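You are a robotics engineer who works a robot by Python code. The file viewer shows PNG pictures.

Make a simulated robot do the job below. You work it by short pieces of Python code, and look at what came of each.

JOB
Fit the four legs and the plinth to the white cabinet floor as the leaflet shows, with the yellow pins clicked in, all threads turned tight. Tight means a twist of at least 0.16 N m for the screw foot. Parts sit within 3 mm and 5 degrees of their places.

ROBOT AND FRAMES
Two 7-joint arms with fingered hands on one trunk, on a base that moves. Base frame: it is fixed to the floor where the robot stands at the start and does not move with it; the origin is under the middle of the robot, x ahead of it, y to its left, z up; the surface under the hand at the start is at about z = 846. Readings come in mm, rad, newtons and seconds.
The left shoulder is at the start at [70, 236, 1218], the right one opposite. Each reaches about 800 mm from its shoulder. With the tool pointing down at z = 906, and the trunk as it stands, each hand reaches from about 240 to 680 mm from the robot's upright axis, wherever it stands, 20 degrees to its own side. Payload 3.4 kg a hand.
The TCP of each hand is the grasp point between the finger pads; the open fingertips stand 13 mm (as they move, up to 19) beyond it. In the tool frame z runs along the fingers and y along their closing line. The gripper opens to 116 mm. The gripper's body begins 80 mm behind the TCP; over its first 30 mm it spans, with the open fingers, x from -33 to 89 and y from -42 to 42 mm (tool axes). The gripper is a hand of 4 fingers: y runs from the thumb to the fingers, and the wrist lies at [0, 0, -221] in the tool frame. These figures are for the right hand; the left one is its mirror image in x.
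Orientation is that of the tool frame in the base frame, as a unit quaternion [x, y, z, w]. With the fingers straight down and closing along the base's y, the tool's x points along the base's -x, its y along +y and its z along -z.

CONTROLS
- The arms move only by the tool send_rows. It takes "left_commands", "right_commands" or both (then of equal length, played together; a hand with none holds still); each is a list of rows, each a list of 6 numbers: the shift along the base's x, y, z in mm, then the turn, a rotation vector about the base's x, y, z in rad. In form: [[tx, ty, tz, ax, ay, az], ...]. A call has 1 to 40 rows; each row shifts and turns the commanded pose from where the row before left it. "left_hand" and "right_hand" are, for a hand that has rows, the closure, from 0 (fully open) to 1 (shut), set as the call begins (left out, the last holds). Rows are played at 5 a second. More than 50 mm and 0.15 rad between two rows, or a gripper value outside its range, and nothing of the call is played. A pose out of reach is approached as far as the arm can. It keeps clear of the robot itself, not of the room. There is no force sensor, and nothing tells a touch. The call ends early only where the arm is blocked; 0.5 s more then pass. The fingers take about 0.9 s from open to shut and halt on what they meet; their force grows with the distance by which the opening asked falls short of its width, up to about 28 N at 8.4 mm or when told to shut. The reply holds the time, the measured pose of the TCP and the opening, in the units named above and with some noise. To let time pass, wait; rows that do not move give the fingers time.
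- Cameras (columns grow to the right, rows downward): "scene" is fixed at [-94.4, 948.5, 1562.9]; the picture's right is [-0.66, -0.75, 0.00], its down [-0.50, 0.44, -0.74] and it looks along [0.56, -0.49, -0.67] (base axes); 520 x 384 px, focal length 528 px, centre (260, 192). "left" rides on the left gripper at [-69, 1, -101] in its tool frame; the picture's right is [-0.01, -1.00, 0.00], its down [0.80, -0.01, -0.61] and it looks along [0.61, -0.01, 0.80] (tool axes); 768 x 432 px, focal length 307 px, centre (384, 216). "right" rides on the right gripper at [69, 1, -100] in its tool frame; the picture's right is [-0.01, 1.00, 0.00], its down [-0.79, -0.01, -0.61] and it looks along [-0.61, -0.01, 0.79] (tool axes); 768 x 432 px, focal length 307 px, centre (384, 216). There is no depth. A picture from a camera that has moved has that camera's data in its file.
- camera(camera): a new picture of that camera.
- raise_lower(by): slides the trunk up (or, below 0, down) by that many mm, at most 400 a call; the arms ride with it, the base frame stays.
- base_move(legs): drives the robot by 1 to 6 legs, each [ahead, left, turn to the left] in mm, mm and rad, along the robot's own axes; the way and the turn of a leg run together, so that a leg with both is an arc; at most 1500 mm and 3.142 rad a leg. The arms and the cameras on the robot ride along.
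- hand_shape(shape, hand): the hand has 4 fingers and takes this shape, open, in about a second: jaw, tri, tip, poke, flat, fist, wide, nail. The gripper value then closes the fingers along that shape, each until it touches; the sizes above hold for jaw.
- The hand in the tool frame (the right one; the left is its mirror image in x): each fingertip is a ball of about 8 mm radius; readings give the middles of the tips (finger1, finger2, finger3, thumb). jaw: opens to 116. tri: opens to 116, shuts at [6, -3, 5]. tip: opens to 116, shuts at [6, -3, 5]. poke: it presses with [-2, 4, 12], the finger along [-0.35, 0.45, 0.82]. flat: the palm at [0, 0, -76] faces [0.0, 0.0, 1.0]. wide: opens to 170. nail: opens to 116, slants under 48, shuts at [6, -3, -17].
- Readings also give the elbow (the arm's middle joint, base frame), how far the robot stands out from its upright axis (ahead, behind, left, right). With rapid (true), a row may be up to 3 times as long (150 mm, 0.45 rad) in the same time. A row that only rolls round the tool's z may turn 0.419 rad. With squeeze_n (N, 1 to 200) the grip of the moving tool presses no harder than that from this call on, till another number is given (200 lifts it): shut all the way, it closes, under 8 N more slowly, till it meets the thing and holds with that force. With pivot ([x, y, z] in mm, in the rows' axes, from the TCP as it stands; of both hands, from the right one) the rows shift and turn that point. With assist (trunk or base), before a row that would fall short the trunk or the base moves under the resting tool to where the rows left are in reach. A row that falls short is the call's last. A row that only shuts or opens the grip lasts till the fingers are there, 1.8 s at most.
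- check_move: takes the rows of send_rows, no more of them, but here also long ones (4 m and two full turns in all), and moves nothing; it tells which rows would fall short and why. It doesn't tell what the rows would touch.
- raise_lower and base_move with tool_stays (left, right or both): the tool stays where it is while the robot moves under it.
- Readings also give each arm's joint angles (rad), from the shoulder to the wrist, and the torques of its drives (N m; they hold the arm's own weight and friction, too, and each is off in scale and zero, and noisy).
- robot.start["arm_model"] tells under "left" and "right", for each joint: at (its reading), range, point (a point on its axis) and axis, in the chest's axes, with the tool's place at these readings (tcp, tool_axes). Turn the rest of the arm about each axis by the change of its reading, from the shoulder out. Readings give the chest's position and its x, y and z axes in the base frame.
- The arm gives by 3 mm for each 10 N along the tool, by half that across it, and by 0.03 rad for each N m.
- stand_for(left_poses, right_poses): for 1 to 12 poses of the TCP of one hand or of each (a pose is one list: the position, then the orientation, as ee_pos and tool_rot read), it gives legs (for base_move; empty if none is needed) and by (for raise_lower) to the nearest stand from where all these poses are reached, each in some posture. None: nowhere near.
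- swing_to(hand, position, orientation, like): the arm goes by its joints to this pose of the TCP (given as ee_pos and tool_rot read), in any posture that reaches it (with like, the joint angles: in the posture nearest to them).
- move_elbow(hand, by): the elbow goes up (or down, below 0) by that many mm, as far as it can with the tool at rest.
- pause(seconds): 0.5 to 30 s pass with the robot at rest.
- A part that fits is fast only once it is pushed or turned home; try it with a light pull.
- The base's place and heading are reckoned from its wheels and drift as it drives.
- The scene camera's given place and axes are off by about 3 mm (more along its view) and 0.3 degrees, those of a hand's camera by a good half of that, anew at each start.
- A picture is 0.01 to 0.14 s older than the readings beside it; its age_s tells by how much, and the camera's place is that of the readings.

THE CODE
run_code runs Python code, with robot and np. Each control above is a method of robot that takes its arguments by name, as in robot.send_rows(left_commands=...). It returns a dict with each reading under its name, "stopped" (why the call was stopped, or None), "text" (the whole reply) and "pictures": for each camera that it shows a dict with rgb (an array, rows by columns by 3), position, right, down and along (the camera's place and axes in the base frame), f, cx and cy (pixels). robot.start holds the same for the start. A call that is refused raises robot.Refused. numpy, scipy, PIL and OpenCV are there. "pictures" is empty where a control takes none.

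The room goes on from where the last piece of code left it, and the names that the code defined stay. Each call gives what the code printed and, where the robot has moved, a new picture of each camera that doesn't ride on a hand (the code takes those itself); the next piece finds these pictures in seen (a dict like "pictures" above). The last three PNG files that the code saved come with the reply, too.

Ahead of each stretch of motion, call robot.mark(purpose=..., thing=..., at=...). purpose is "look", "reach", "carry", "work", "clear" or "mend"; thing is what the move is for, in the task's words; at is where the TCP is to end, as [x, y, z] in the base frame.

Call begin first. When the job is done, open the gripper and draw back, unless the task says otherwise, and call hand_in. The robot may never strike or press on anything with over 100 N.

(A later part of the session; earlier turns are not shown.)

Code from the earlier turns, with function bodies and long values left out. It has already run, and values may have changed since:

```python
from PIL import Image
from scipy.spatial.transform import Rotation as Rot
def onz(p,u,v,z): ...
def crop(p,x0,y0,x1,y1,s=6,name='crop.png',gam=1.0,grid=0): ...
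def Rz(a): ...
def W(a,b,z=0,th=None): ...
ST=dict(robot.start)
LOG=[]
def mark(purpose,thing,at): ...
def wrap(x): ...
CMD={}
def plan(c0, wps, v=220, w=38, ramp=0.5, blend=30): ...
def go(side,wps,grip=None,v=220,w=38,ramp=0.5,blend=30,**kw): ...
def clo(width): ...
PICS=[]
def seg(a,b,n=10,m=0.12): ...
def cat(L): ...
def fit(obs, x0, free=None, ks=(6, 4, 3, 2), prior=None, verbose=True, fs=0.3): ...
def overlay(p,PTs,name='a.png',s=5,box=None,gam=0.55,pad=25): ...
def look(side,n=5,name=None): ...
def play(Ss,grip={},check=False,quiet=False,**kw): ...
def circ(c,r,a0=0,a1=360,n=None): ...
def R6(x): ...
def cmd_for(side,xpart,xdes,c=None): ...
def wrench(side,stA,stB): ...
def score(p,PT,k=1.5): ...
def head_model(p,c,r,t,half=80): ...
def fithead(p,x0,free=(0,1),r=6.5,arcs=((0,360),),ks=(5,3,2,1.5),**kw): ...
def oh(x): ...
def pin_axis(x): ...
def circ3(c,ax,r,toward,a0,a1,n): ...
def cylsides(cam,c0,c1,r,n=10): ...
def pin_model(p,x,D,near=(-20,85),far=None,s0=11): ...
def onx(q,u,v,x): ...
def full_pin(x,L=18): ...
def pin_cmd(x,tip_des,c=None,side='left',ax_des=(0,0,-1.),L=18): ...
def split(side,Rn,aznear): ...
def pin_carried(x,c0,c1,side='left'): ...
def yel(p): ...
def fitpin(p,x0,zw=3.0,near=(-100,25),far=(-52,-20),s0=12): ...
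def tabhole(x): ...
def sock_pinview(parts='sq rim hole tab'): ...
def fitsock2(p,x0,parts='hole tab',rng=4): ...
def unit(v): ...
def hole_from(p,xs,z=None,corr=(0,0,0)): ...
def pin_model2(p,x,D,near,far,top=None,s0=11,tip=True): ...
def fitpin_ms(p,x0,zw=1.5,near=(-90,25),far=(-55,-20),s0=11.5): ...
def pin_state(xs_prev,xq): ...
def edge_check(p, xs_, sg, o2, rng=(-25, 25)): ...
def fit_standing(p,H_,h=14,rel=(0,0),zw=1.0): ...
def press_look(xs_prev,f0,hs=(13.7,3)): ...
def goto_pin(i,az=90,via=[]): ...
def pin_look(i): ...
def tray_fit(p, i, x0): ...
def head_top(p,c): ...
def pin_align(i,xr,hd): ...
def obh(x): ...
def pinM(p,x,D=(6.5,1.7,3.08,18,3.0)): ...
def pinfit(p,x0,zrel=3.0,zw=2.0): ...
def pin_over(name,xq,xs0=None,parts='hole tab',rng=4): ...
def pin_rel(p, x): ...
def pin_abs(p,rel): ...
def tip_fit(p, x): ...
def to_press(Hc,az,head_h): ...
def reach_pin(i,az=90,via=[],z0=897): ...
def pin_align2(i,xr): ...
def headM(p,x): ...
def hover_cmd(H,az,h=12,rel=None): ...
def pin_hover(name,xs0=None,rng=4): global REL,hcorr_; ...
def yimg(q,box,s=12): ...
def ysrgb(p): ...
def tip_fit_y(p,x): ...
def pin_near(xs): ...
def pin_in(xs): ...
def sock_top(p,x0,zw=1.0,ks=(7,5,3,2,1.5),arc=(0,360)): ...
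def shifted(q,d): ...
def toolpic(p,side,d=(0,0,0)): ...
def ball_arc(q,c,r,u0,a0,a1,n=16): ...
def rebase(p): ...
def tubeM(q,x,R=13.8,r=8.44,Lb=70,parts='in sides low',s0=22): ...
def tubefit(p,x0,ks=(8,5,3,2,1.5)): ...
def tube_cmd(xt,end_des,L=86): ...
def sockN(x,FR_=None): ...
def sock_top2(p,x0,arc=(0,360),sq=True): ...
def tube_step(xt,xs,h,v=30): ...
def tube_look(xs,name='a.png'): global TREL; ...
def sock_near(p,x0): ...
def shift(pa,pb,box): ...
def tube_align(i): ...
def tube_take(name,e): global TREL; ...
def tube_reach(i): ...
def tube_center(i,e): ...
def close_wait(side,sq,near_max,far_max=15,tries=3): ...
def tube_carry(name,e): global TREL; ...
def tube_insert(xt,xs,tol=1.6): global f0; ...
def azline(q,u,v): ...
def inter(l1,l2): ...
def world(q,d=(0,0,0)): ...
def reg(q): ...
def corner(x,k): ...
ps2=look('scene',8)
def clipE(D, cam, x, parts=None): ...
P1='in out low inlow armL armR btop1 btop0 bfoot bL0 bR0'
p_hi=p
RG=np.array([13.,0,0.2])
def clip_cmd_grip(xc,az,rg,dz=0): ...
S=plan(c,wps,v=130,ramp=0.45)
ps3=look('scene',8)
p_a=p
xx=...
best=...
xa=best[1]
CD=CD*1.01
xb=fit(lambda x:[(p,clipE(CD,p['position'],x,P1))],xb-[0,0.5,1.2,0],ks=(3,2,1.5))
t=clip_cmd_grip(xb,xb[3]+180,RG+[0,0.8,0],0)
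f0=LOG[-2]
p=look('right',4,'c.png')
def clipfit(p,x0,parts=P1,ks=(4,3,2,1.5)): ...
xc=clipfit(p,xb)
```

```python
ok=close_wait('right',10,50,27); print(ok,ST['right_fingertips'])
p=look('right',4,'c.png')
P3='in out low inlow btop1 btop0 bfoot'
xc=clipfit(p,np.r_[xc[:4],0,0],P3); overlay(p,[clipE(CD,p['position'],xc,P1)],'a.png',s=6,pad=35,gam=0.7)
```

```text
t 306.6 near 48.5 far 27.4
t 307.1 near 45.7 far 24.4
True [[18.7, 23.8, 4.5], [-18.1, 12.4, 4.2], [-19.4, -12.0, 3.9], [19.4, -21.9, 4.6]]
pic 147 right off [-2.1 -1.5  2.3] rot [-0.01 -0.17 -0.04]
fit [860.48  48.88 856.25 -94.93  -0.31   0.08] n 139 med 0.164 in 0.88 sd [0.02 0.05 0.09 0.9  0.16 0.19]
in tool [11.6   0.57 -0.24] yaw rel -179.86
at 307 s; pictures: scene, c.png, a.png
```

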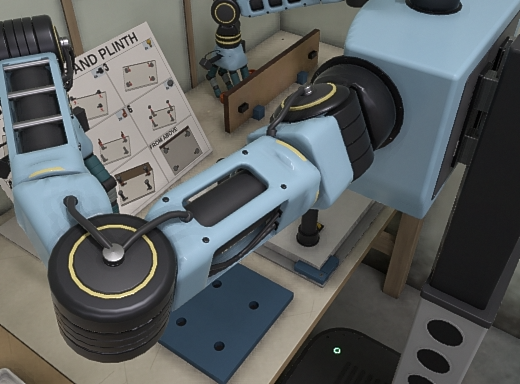

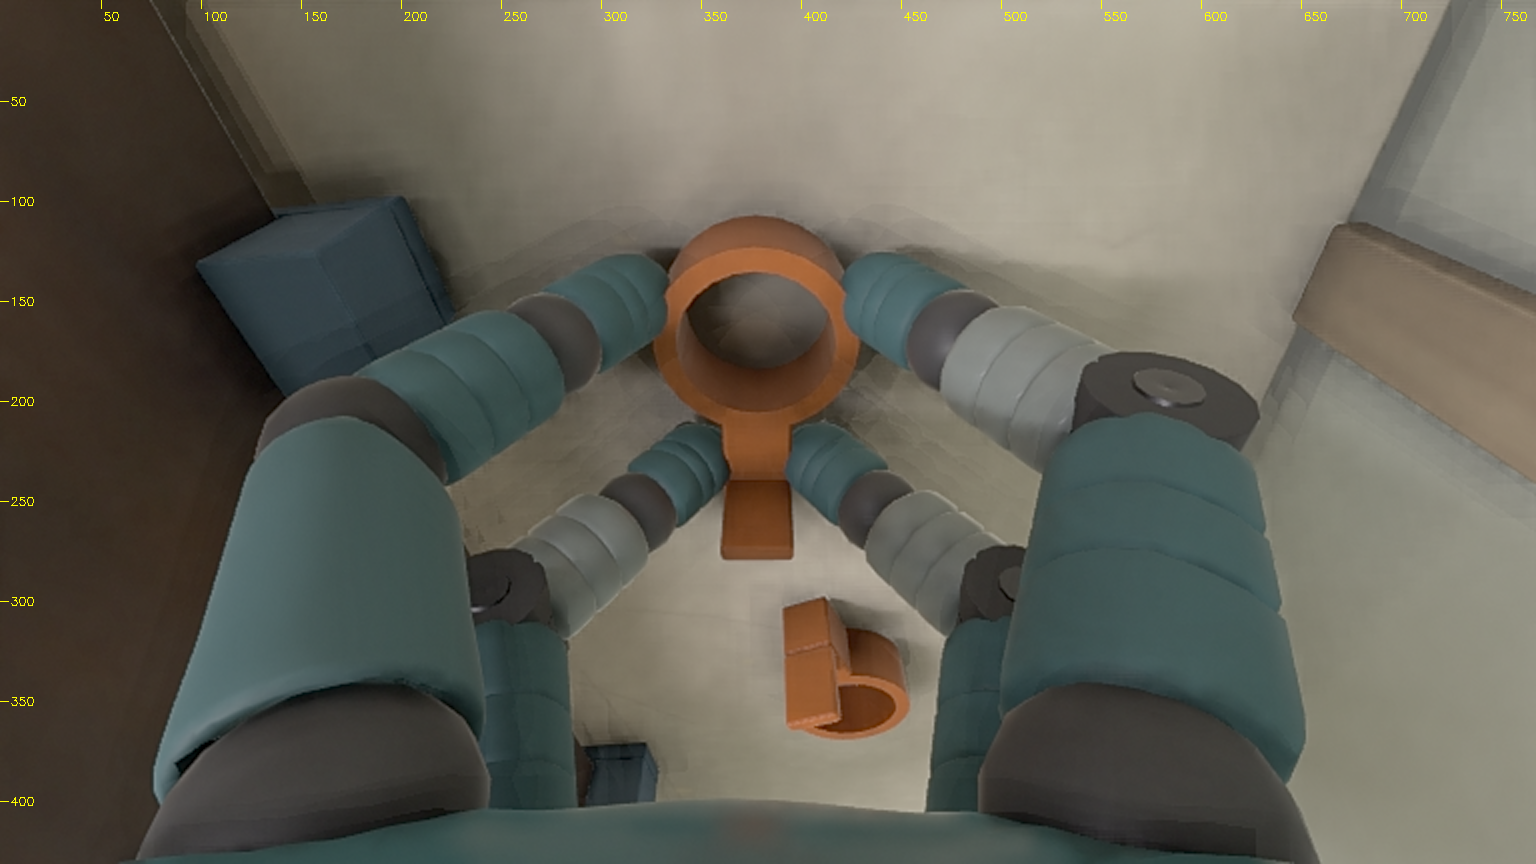

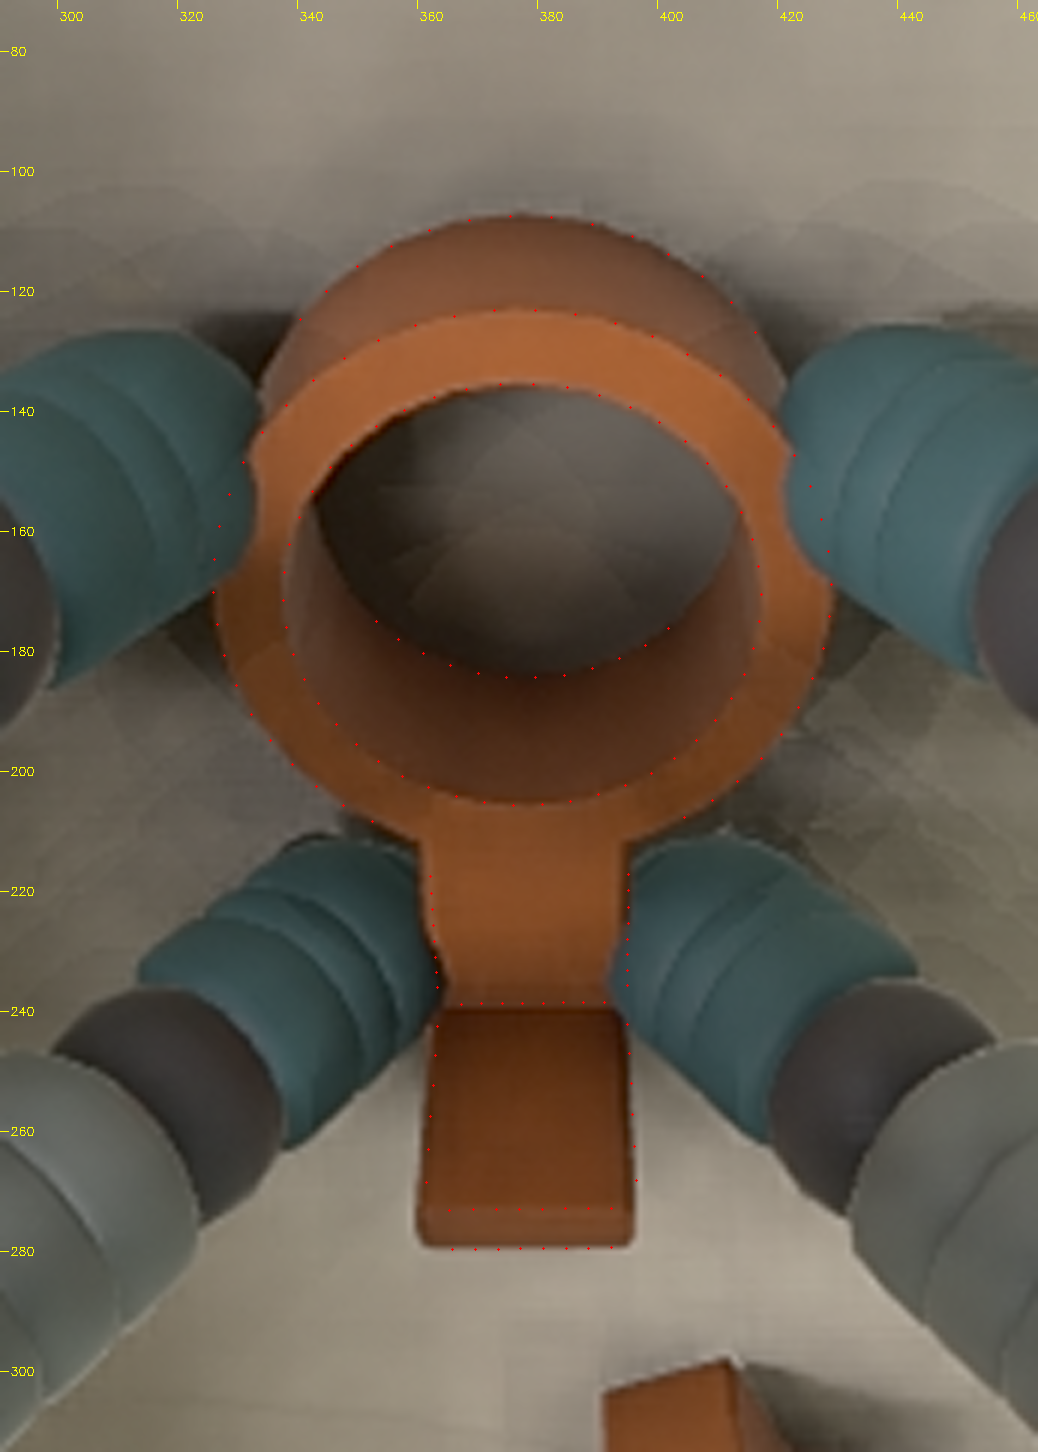

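```python
def rel_of(p,x): return p['Rt'].T@(np.array(x[:3])-p['cmd'][:3]),p['Rt'].T@R6(np.r_[x,0,0][:6])
def abs_of(p,rel,yaw0):
    Rn=p['Rt']@rel[1]; y=yaw0+np.degrees(wrap(np.arctan2(Rn[1,0],Rn[0,0])-np.radians(yaw0)))
    t=np.degrees(Rot.from_matrix(Rn@Rz(-np.radians(y))).as_rotvec()); return np.r_[p['cmd'][:3]+p['Rt']@rel[0],y,t[0],t[1]]
CREL=rel_of(p,xc)
TFL=np.array([626.5,360.0,955.5])
cT=cmd_for('right',np.r_[xc[:4],0,0],np.r_[TFL+[0,0,16+9],0,0,0]); print(cT)
c0=CMD['right'].copy()
wps=[dict(c=[c0[0],c0[1],c0[2]+35,*c0[3:]],v=90,r=5),dict(c=[c0[0],c0[1],1000,95,0,0],v=170,r=30),dict(c=[690,150,1000,145,0,0],r=80),dict(c=[cT[0],cT[1],1000,*cT[3:]],r=16),dict(c=cT,v=70)]
S=plan(c0,wps,v=200,w=41,ramp=0.5); r=play({'right':S},check=True); assert 'every row is in reach' in r['text']
mark('carry','orange clip',W(cT[0],cT[1],905)); play({'right':S},squeeze_n=8)
p=look('right',4,'c.png'); print(ST['right_fingertips'])
xc=clipfit(p,abs_of(p,CREL,0),P3); overlay(p,[clipE(CD,p['position'],xc,P1)],'a.png',s=5,pad=50,gam=0.6)
```

```text
[638.097 359.39  980.256 179.857   0.      0.   ]
19 rows: every row is in reach
right fingertips at the last pose, as now bent (base frame): [[507.0, 519.0, 978.0], [546.0, 518.0, 978.0], [552.0, 494.0, 977.0], [518.0, 475.0, 977.0]]
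right cmd [638.1  359.39 980.26 179.86   0.     0.  ] meas-cmd [-0.1  0.4  1.3] rot [0.13 0.1  0.15] grip 24.4 t 311.6
   q [1.543, 0.091, -1.592, 1.724, 1.539, -1.548, 0.068] tau [12.34, -0.25, 6.65, 0.34, -0.04, 0.12, -0.12]
pic 148 right off [-0.6 -0.2  1.7] rot [0.08 0.18 0.11]
[[18.7, 23.8, 4.5], [-18.1, 12.4, 4.2], [-18.8, -13.1, 4.1], [18.0, -21.7, 3.9]]
fit [626.84 360.12 980.53   5.85   0.04   0.42] n 135 med 0.142 in 0.88 sd [0.03 0.02 0.07 0.94 0.13 0.08]
in tool [11.25  0.72 -0.23] yaw rel -174.01
at 312 s; pictures: scene, c.png, a.png
```

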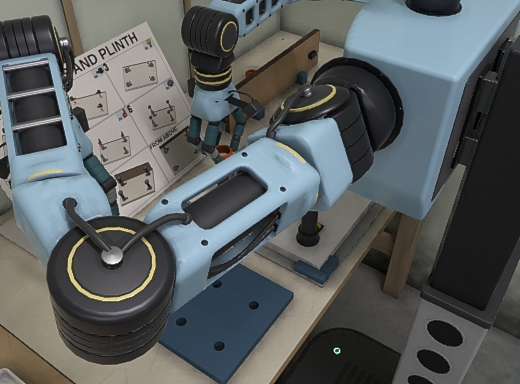

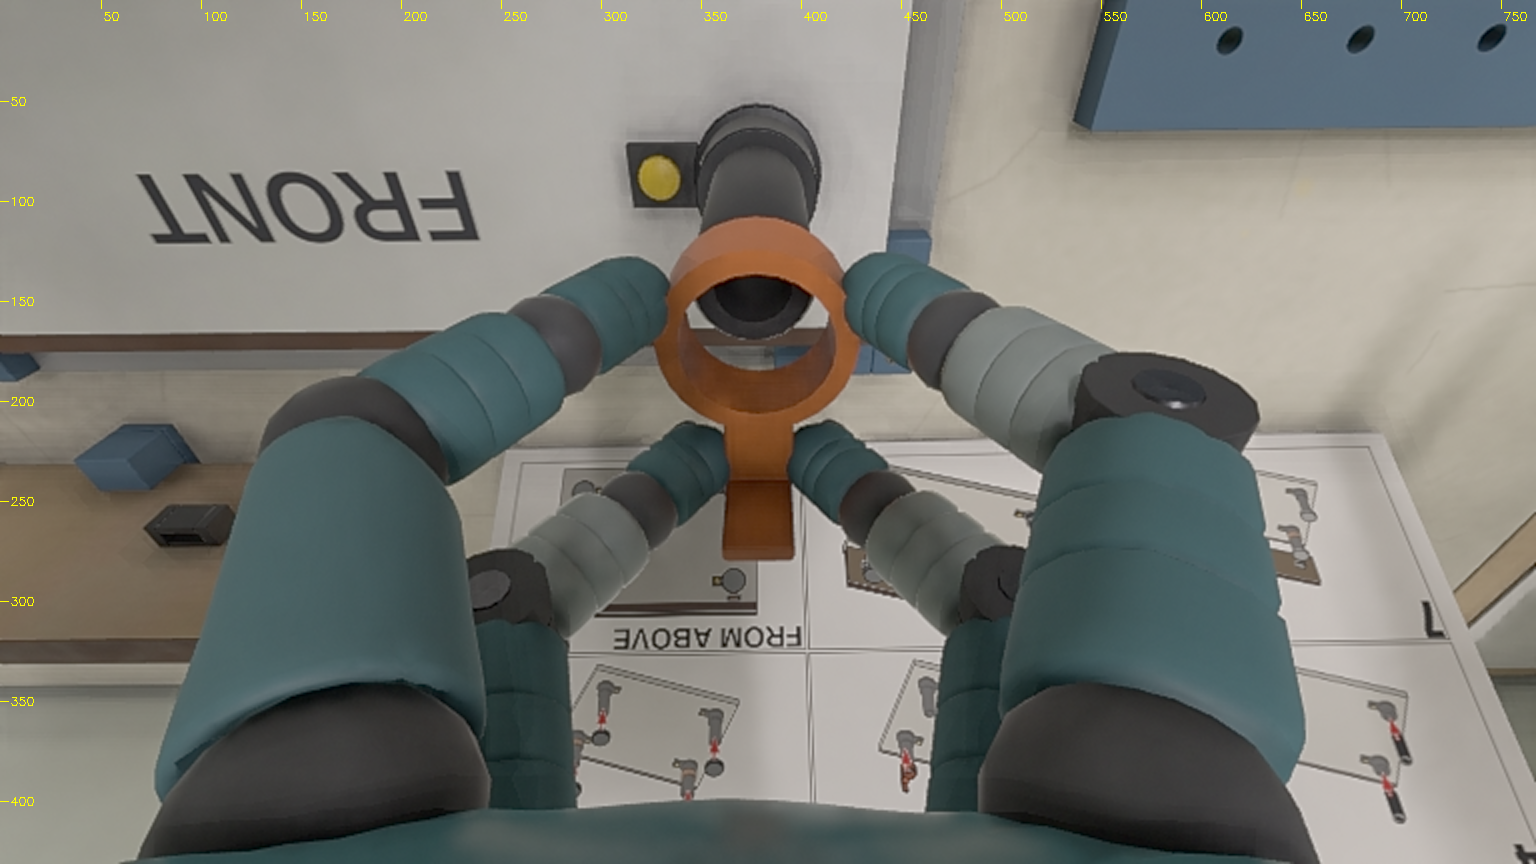

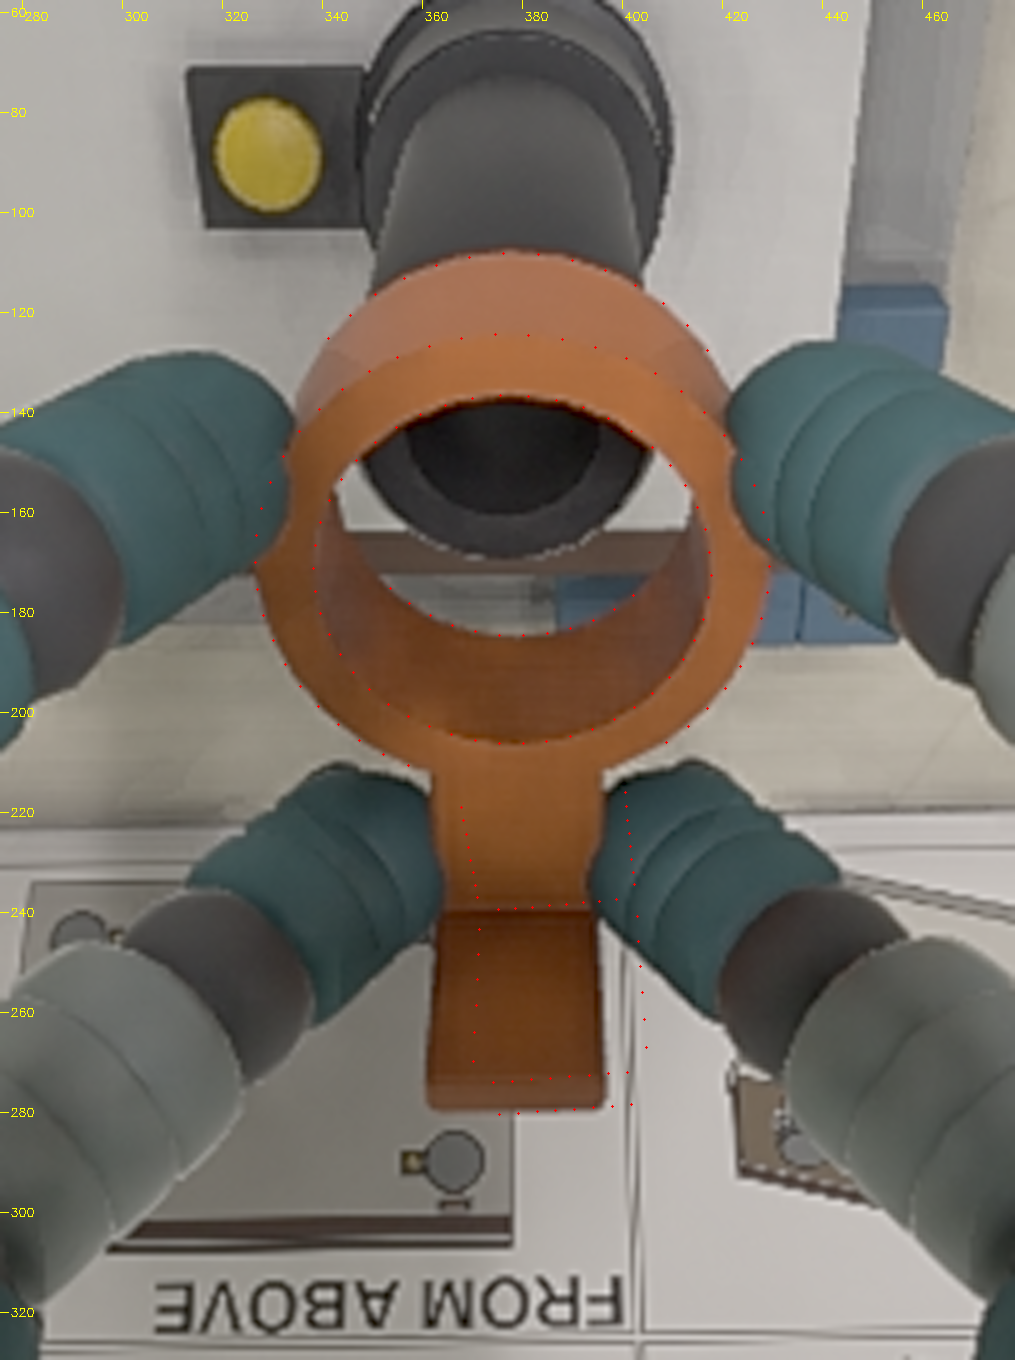

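```python
P4='in out low inlow btop1 btop0 bfoot bL0 bR0'
xc=clipfit(p,abs_of(p,CREL,0),P4); CREL=rel_of(p,xc)
def tubetopM(q,x,arc_in=75,arc_out=55):
    ax=pin_axis(np.r_[x,0,0]); c=np.array(x[:3]); v=q['position']-c
    return cat([circ3(c,ax,8.44,-v,-arc_in,arc_in,26),circ3(c,ax,12.9,-v,-arc_out,arc_out,20)])
xt=fit(lambda x:[(p,tubetopM(p,x))],np.r_[TFL[:2],954.0],ks=(6,4,2,1.5),prior=lambda x:np.array([0.3*(x[2]-954)]))
def sockV(q,x):
    v=q['position']-np.array(x[:3]); a=np.degrees(np.arctan2(v[1],v[0]))
    return cat([circ(x[:3],18.45,a-75,a+75,30),circ(np.array(x[:3])-[0,0,20],21.1,a-55,a+55,22),circ(x[:3],14.0,a-50,a+50,14)])
xs=fit(lambda x:[(p,sockV(p,x))],np.r_[xt[:2],xt[2]-65.5],free=[0,1],ks=(5,3,2,1.5))
def front_edge(q,a0,z,spans):
    f=lambda x:[(q,cat([seg([x[0]-np.radians(x[1])*(b0-200),b0,z],[x[0]-np.radians(x[1])*(b1-200),b1,z],14,0) for b0,b1 in spans]))]
    x=fit(f,[a0,0],ks=(5,3,2,1.5)); return x,f(x)[0][1]
fe,PF=front_edge(p,xs[0]+57,xs[2]-24.5,[(80,230),(352,368)])
print('ring bottom - tube top',xc[:3]+R6(xc)@[0,0,-CD[2]]-xt[:3],'tube top - socket',xt[:2]-xs[:2],'front edge from socket',fe[0]-np.radians(fe[1])*160-xs[0])
overlay(p,[clipE(CD,p['position'],xc,P4),tubetopM(p,xt),sockV(p,xs)],'a.png',s=6,pad=15,gam=0.6); overlay(p,[PF],'b.png',s=3,pad=20)
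```

```text
fit [626.84 360.09 980.54   0.35   0.13   0.38] n 150 med 0.166 in 0.87 sd [0.04 0.02 0.08 0.14 0.16 0.11]
in tool [11.26  0.7  -0.25] yaw rel -179.5
fit [626.66 358.89 953.78] n 47 med 0.129 in 0.91 sd [0.29 0.04 0.53]
fit [626.2  358.96 888.28] n 62 med 0.213 in 0.77 sd [0.04 0.07]
fit [682.85   0.7 ] n 26 med 0.269 in 0.69 sd [0.13 0.06]
ring bottom - tube top [ 0.077  1.239 10.9  ] tube top - socket [ 0.46  -0.068] front edge from socket 54.693046835549694
at 312 s; pictures: a.png, b.png
```

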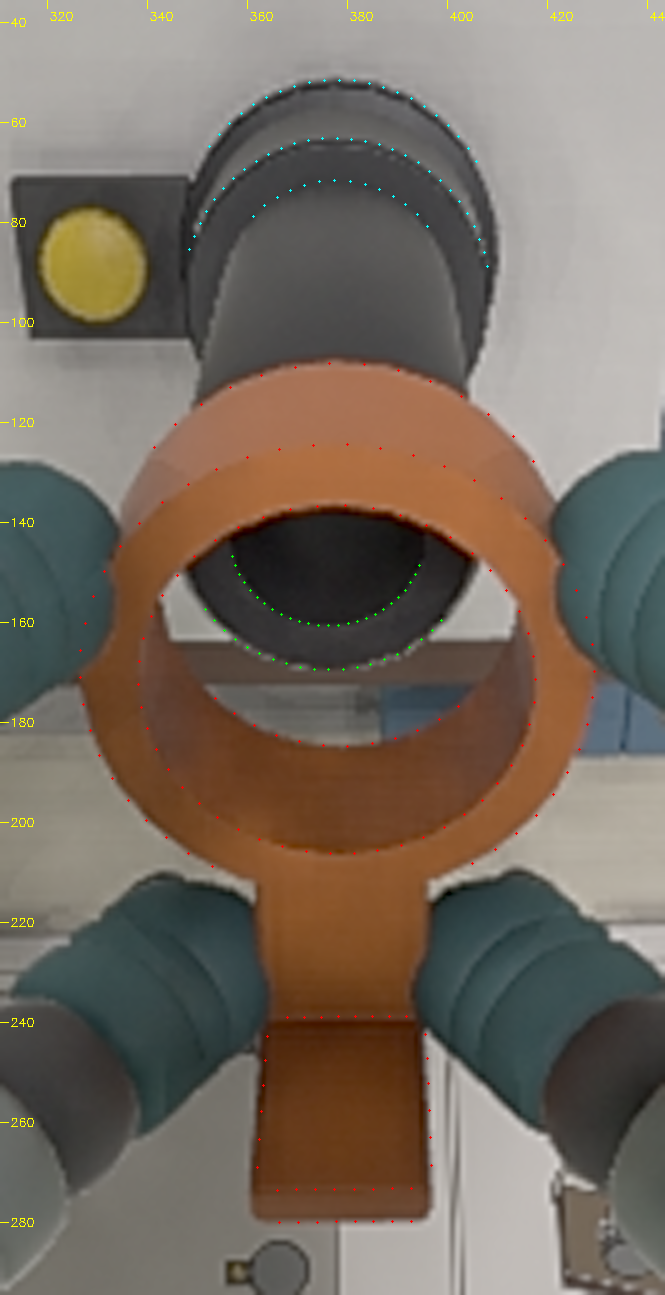

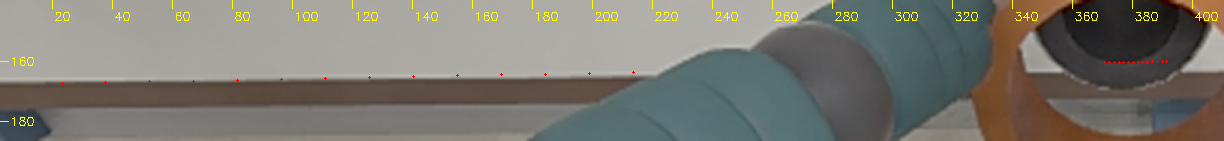

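```python
fe,PF=front_edge(p,xs[0]+57,xs[2]-24.5,[(80,230),(337,341),(375,380)]); YB=fe[1]
f0=LOG[-1]
c1=cmd_for('right',xc,np.r_[xt[0]-0.2,xt[1],xt[2]+CD[2]+2,YB,0,0]); c2=c1.copy(); c2[2]-=14; print(c1)
go('right',[dict(c=c1,v=25,r=0.5),dict(c=c2,v=16)],ramp=0.25)
print('F',wrench('right',f0,LOG[-1]))
p=look('right',4,'c.png'); xc=clipfit(p,abs_of(p,CREL,0),'out low btop1 btop0 bfoot bL0 bR0'); overlay(p,[clipE(CD,p['position'],xc,P4)],'a.png',s=6,pad=50,gam=0.6)
```

```text
fit [683.65   0.02] n 42 med 0.063 in 1.0 sd [0.02 0.01]
[637.712 358.12  971.432 179.524  -0.131  -0.378]
right cmd [637.71 358.12 957.43 179.52  -0.13  -0.38] meas-cmd [-0.3 -1.9  1.9] rot [ 0.46  0.22 -0.08] grip 24.6 t 313.3
   q [1.506, 0.099, -1.63, 1.738, 1.491, -1.51, 0.084] tau [12.2, 0.38, 7.28, 1.09, 0.01, 0.16, -0.12]
F [-0.423 -0.135  1.169]
pic 149 right off [-0.8 -2.6  1.7] rot [ 0.45  0.25 -0.13]
fit [626.46 358.96 957.82  -1.15   0.39  -0.23] n 91 med 0.195 in 0.84 sd [0.05 0.04 0.1  0.17 0.28 0.16]
in tool [11.26  0.72 -0.41] yaw rel -180.67
at 313 s; pictures: scene, c.png, a.png
```

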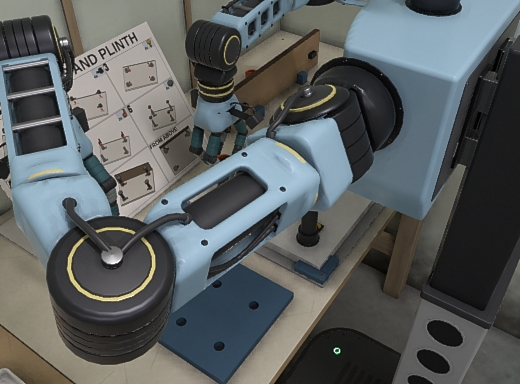

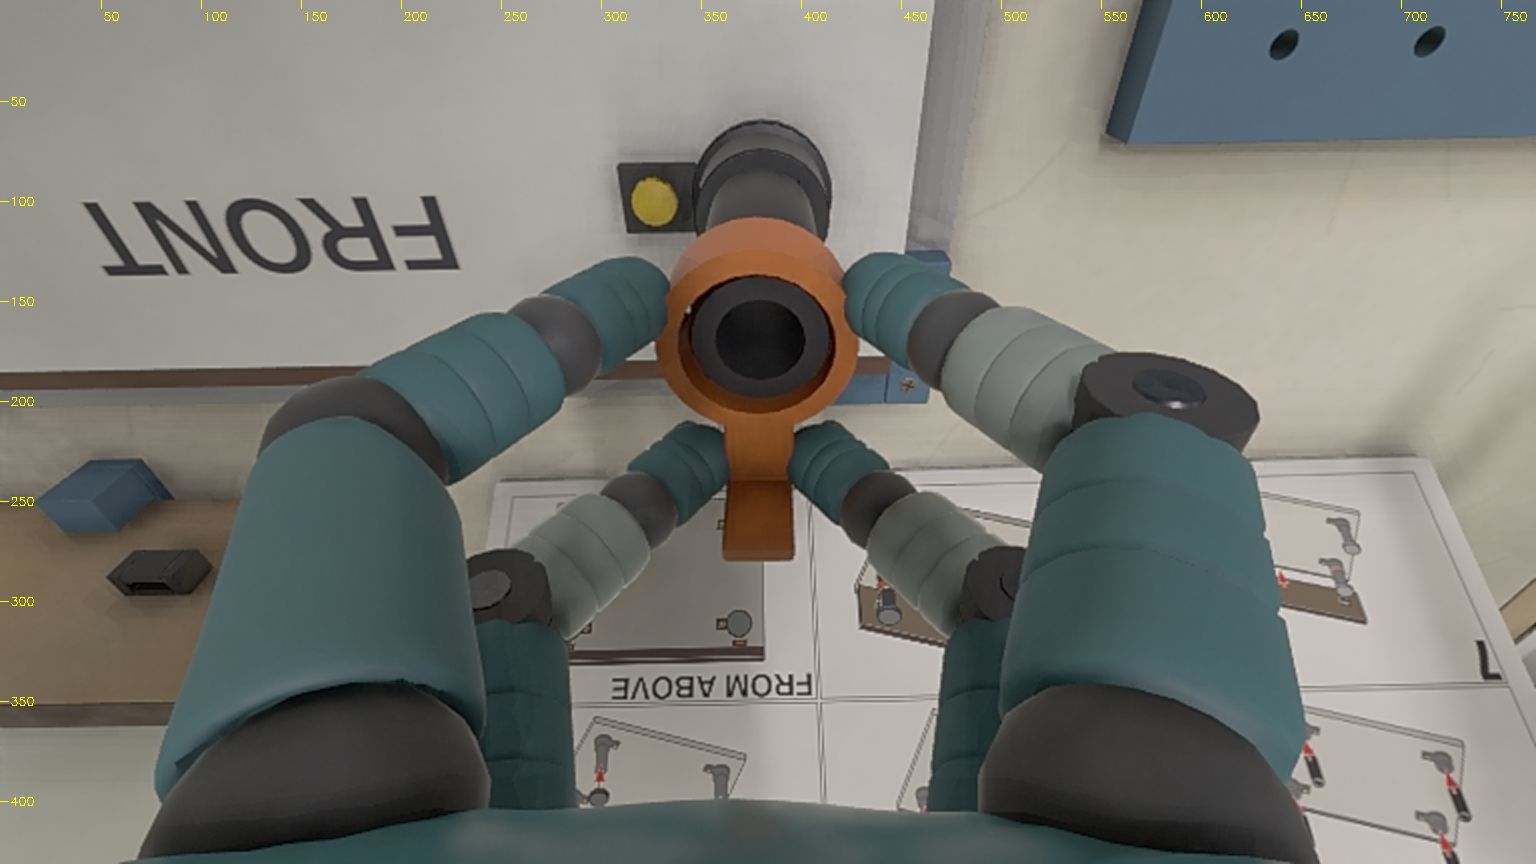

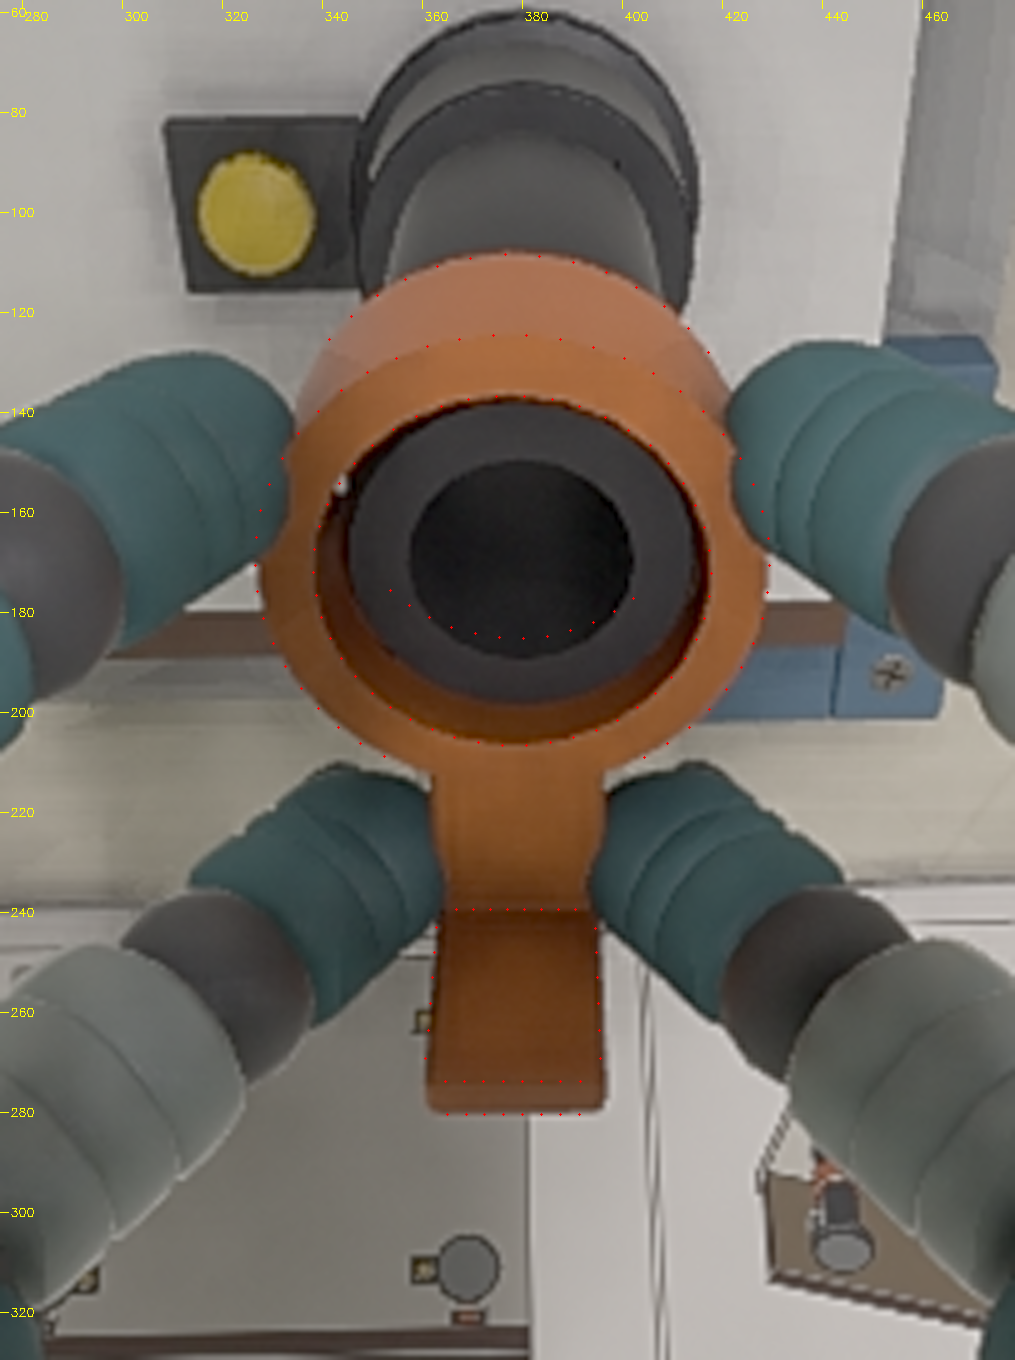

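```python
c=CMD['right'].copy(); c1=c.copy(); c1[1]+=0.7; c1[2]-=8; c2=c1.copy(); c2[2]=c[2]-53.4
go('right',[dict(c=c1,v=25,r=2),dict(c=c2,v=45)],ramp=0.3)
print('F',wrench('right',f0,LOG[-1]))
p=look('right',4,'c.png')
def clip_seated(p,x0,parts='low btop1 btop0 bL0 bR0'):
    def f(y):
        D=CD.copy(); D[3]=y[4]; v=p['position']-y[:3]; a=np.degrees(np.arctan2(v[1],v[0]))
        return [(p,cat([clipE(D,p['position'],y[:4],parts),circ(y[:3],D[1],a-50,a+50,20)]))]
    y=fit(f,np.r_[x0[:4],CD[3]],ks=(4,3,2,1.5)); return y,f(y)[0][1]
xc2,PT=clip_seated(p,abs_of(p,CREL,0))
fe,PF=front_edge(p,xs[0]+57,xs[2]-24.5,[(220,262),(380,395)])
overlay(p,[PT,PF],'a.png',s=6,box=[280,60,480,300],gam=0.6)
```

```text
right cmd [637.71 358.82 904.03 179.52  -0.13  -0.38] meas-cmd [-2.7 -1.1  2. ] rot [ 0.44  0.11 -0.08] grip 24.6 t 315.3
   q [1.419, 0.086, -1.714, 1.693, 1.393, -1.429, 0.073] tau [11.77, 0.72, 6.73, 1.44, -0.03, 0.21, -0.1]
F [-0.412 -0.052 -0.342]
pic 150 right off [-2.  -2.4  2.1] rot [ 0.41  0.15 -0.06]
fit [626.94 359.62 903.23  -0.28   7.17] n 35 med 0.103 in 1.0 sd [0.13 0.03 0.38 0.09 0.05]
fit [682.6   -0.41] n 6 med 0.082 in 0.83 sd [0.13 0.04]
at 315 s; pictures: scene, c.png, a.png
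```

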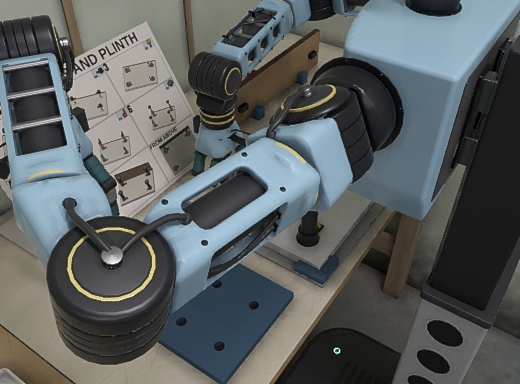

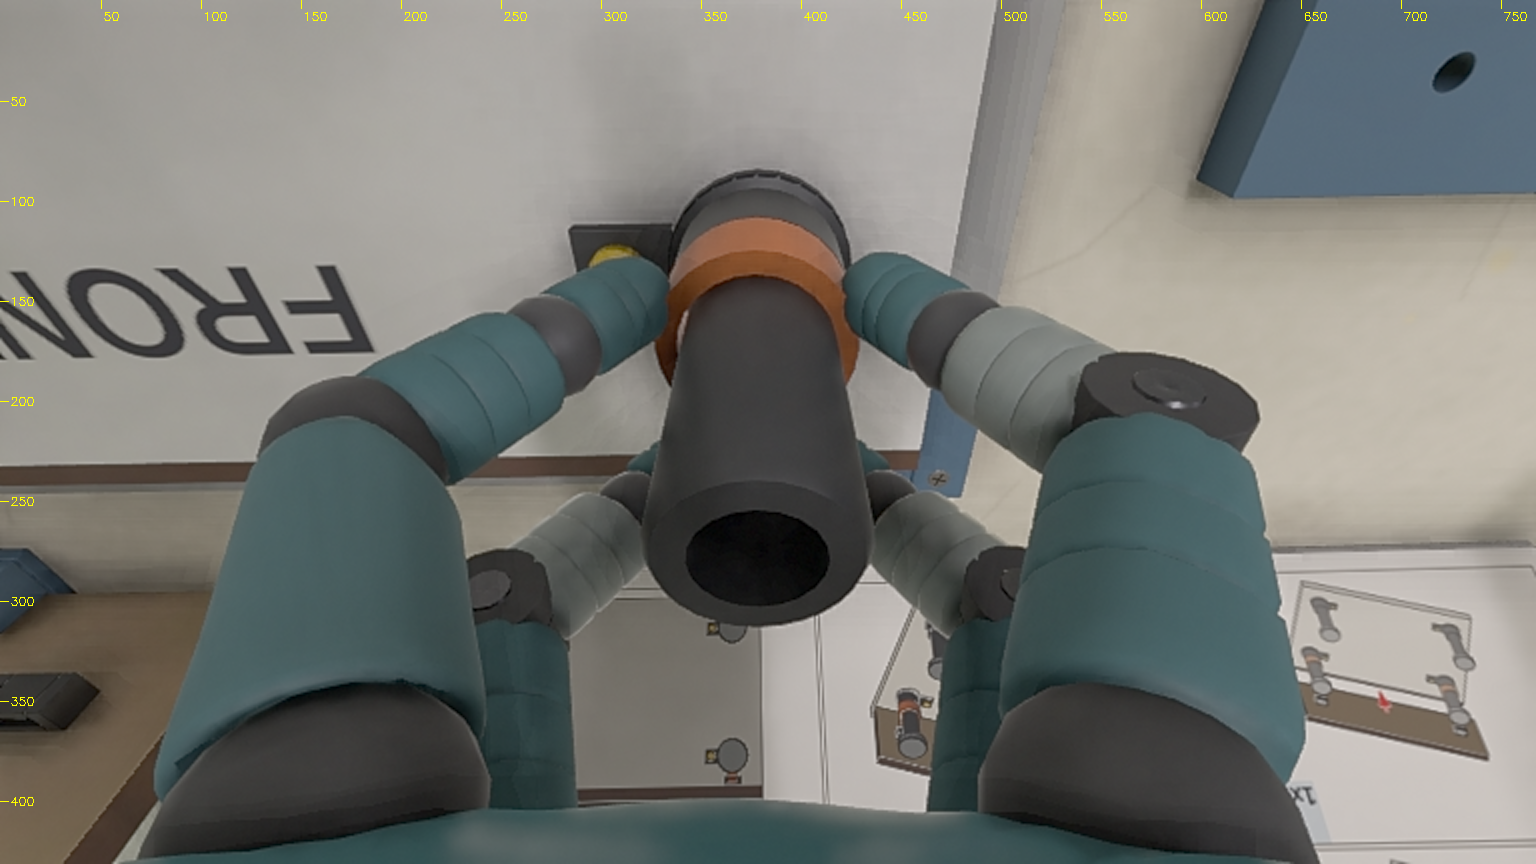

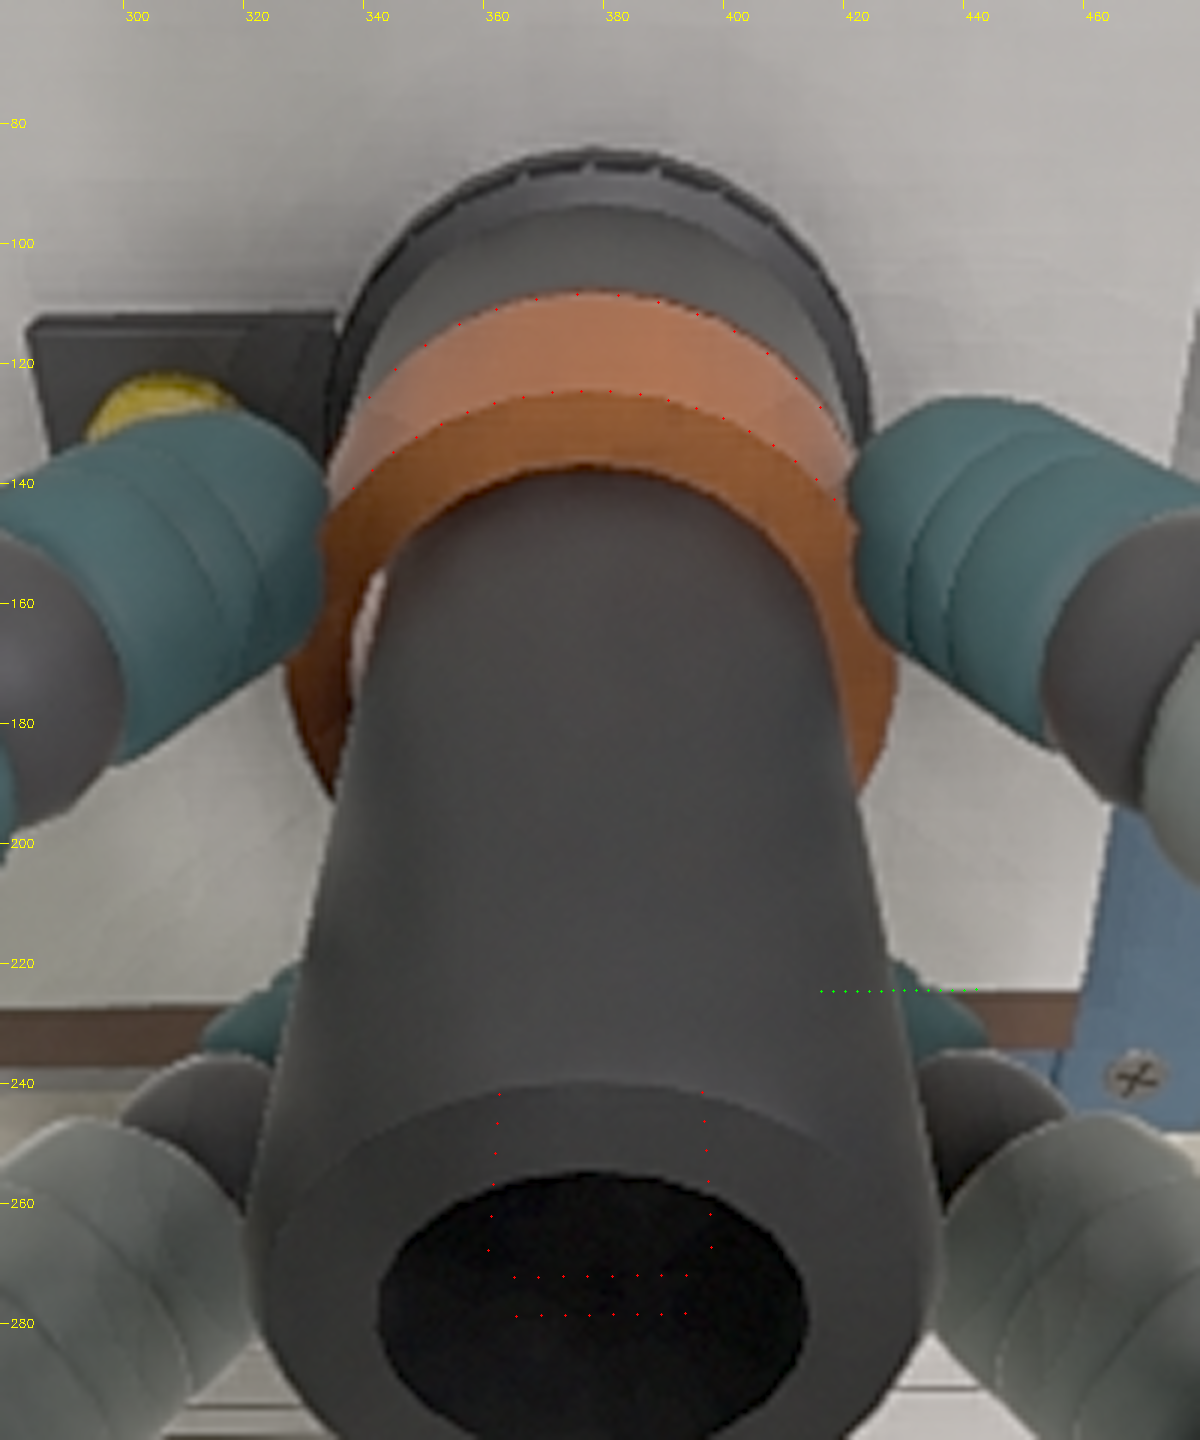

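```python
def clipfit_w(q,x0,parts):
    def f(y):
        D=CD.copy(); D[3]=y[6]; return [(q,clipE(D,q['position'],y[:6],parts))]
    y=fit(f,np.r_[x0[:6],6.5],ks=(4,3,2,1.5),prior=lambda y:np.array([1.0*(y[4]-x0[4]),1.0*(y[5]-x0[5])]),verbose=False); r=rel_of(q,y[:6]); 
    print(q['id'],'yaw in tool',round(np.degrees(np.arctan2(r[1][1,0],-r[1][0,0])),2),'w',round(y[6],2),np.round(r[0],2)); return y[:6]
for k,pts in ((147,P4),(148,P4),(149,'in out low btop1 btop0 bfoot bL0 bR0')):
    q=PICS[k]; y=clipfit_w(q,abs_of(q,CREL,q['cmd'][3]-180),pts)
CREL=rel_of(q,y); xc2=abs_of(p,CREL,0); print('clip now',xc2)
xt=fit(lambda x:[(p,circ(x,8.44))],np.r_[onz(p,378.5,278,953.5)],ks=(5,3,2,1.5)); print('ring bottom over socket',xc2[2]-CD[2]-(xt[2]-65.4))
fe,PF=front_edge(p,683,xt[2]-90,[(135,205),(300,332),(388,397)]); overlay(p,[PF],'a.png',s=3,pad=20)
pl=look('left',8); crop(pl,335,265,410,350,s=10,name='b.png',gam=0.7,grid=10)
```

```text
147 yaw in tool -0.37 w 6.95 [11.62  0.58 -0.27]
148 yaw in tool -0.14 w 6.97 [11.26  0.7  -0.26]
149 yaw in tool -0.06 w 6.94 [11.25  0.71 -0.33]
clip now [626.471 359.633 904.321  -0.602   0.417  -0.395]
fit [626.07 360.15 954.2 ] n 60 med 0.091 in 1.0 sd [0.04 0.01 0.03]
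ring bottom over socket -0.33534085683538706
fit [683.91   0.07] n 36 med 0.15 in 0.89 sd [0.05 0.02]
pic 151 left off [-0.2 -1.1 -0.3] rot [ 0.07 -0.09  0.  ]
at 315 s; pictures: a.png, b.png
```

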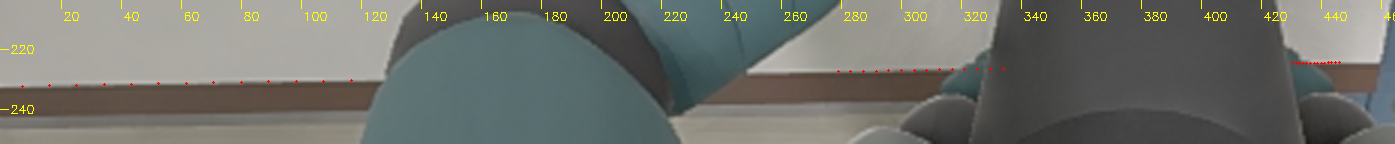

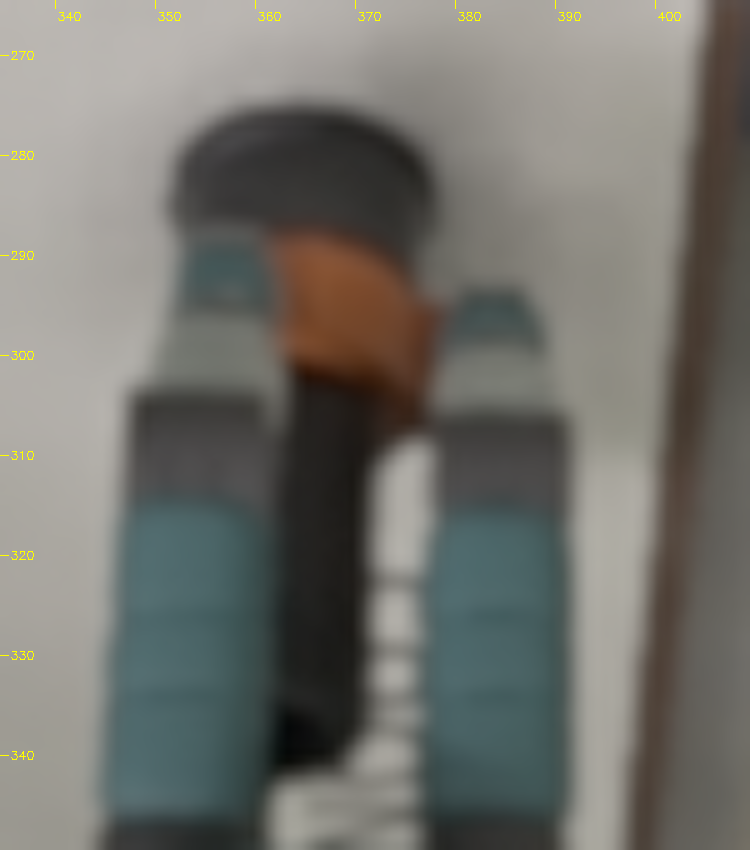

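```python
xd=xc2.copy(); xd[3]=fe[1]; xd[1]+=0.4; xd[0]-=0.2; xd[2]-=1.3; xd[4:]=0.5*xd[4:]
c=cmd_for('right',xc2,xd); go('right',[c],v=8,w=4,ramp=0.2); print('F',wrench('right',f0,LOG[-1]))
mark('clear','orange clip',W(c[0],c[1],1000))
S=plan(c,[dict(c=[c[0],c[1],1000,*c[3:]])],v=130,ramp=0.4); S=np.r_[S[:1],S[:1],S]
play({'right':S},{'right':clo(48)},squeeze_n=10)
p=look('right',6,'c.png')
def blade_look(p,x0,name='a.png'):
    xt=fit(lambda x:[(p,circ(x,8.44))],np.r_[x0[:2],954.0],ks=(6,4,2,1.5))
    xs=fit(lambda x:[(p,sockV2(p,x))],np.r_[xt[:2],xt[2]-65.4],free=[0,1],ks=(4,2,1.5))
    zt=xs[2]+CD[2]+CD[6]
    f=lambda y:[(p,cat([seg([y[0]+1.8,y[1]-7,zt],[y[0]+1.8,y[1]+7,zt],10),seg([y[0]-1.8,y[1]+y[2],zt],[y[0]+1.8,y[1]+y[2],zt],4,0.2),seg([y[0]-1.8,y[1]-y[2],zt],[y[0]+1.8,y[1]-y[2],zt],4,0.2)]))]
    y=fit(f,[xs[0]+33.4,xs[1],6.95],ks=(4,2,1.5)); print('blade - socket',y[:2]-xs[:2],'tube top - socket',xt[:2]-xs[:2])
    overlay(p,[circ(xt,8.44),sockV2(p,xs),f(y)[0][1]],name,s=9,pad=15,gam=0.6); return xt,xs,y
def sockV2(q,x):
    v=q['position']-np.array(x[:3]); a=np.degrees(np.arctan2(v[1],v[0]))
    return cat([circ(np.array(x[:3])-[0,0,20],21.1,a-55,a+55,22),circ(x[:3],CD[1],a-55,a+55,20),circ(np.array(x[:3])+[0,0,CD[2]],CD[1],a-70,a+70,24)])
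xt,xs,yb=blade_look(p,xt)
```

```text
right cmd [637.52 359.35 902.7  180.2   -0.34  -0.19] meas-cmd [-1.7 -2.2  2. ] rot [-0.01  0.11 -0.3 ] grip 24.5 t 316.3
   q [1.419, 0.072, -1.716, 1.677, 1.4, -1.44, 0.061] tau [11.67, -1.57, 6.13, 0.94, 0.11, 0.29, -0.1]
F [-1.158  1.118 -1.5  ]
right cmd [ 637.52  359.35 1000.    180.2    -0.34   -0.19] meas-cmd [-2.  -2.2  0.9] rot [-0.01  0.11 -0.3 ] grip 47.7 t 319.2
   q [1.557, 0.091, -1.553, 1.735, 1.557, -1.593, 0.075] tau [12.59, -0.57, 7.46, 0.43, 0.1, 0.08, -0.15]
pic 152 right off [-2.6 -2.5  1. ] rot [-0.04  0.15 -0.27]
fit [626.77 360.96 954.83] n 60 med 0.08 in 1.0 sd [0.06 0.01 0.15]
fit [626.51 361.06 889.43] n 66 med 0.136 in 0.88 sd [0.02 0.04]
fit [659.17 360.82   6.9 ] n 18 med 0.133 in 1.0 sd [0.07 0.05 0.05]
blade - socket [32.66  -0.232] tube top - socket [ 0.267 -0.099]
at 319 s; pictures: scene, c.png, a.png
```

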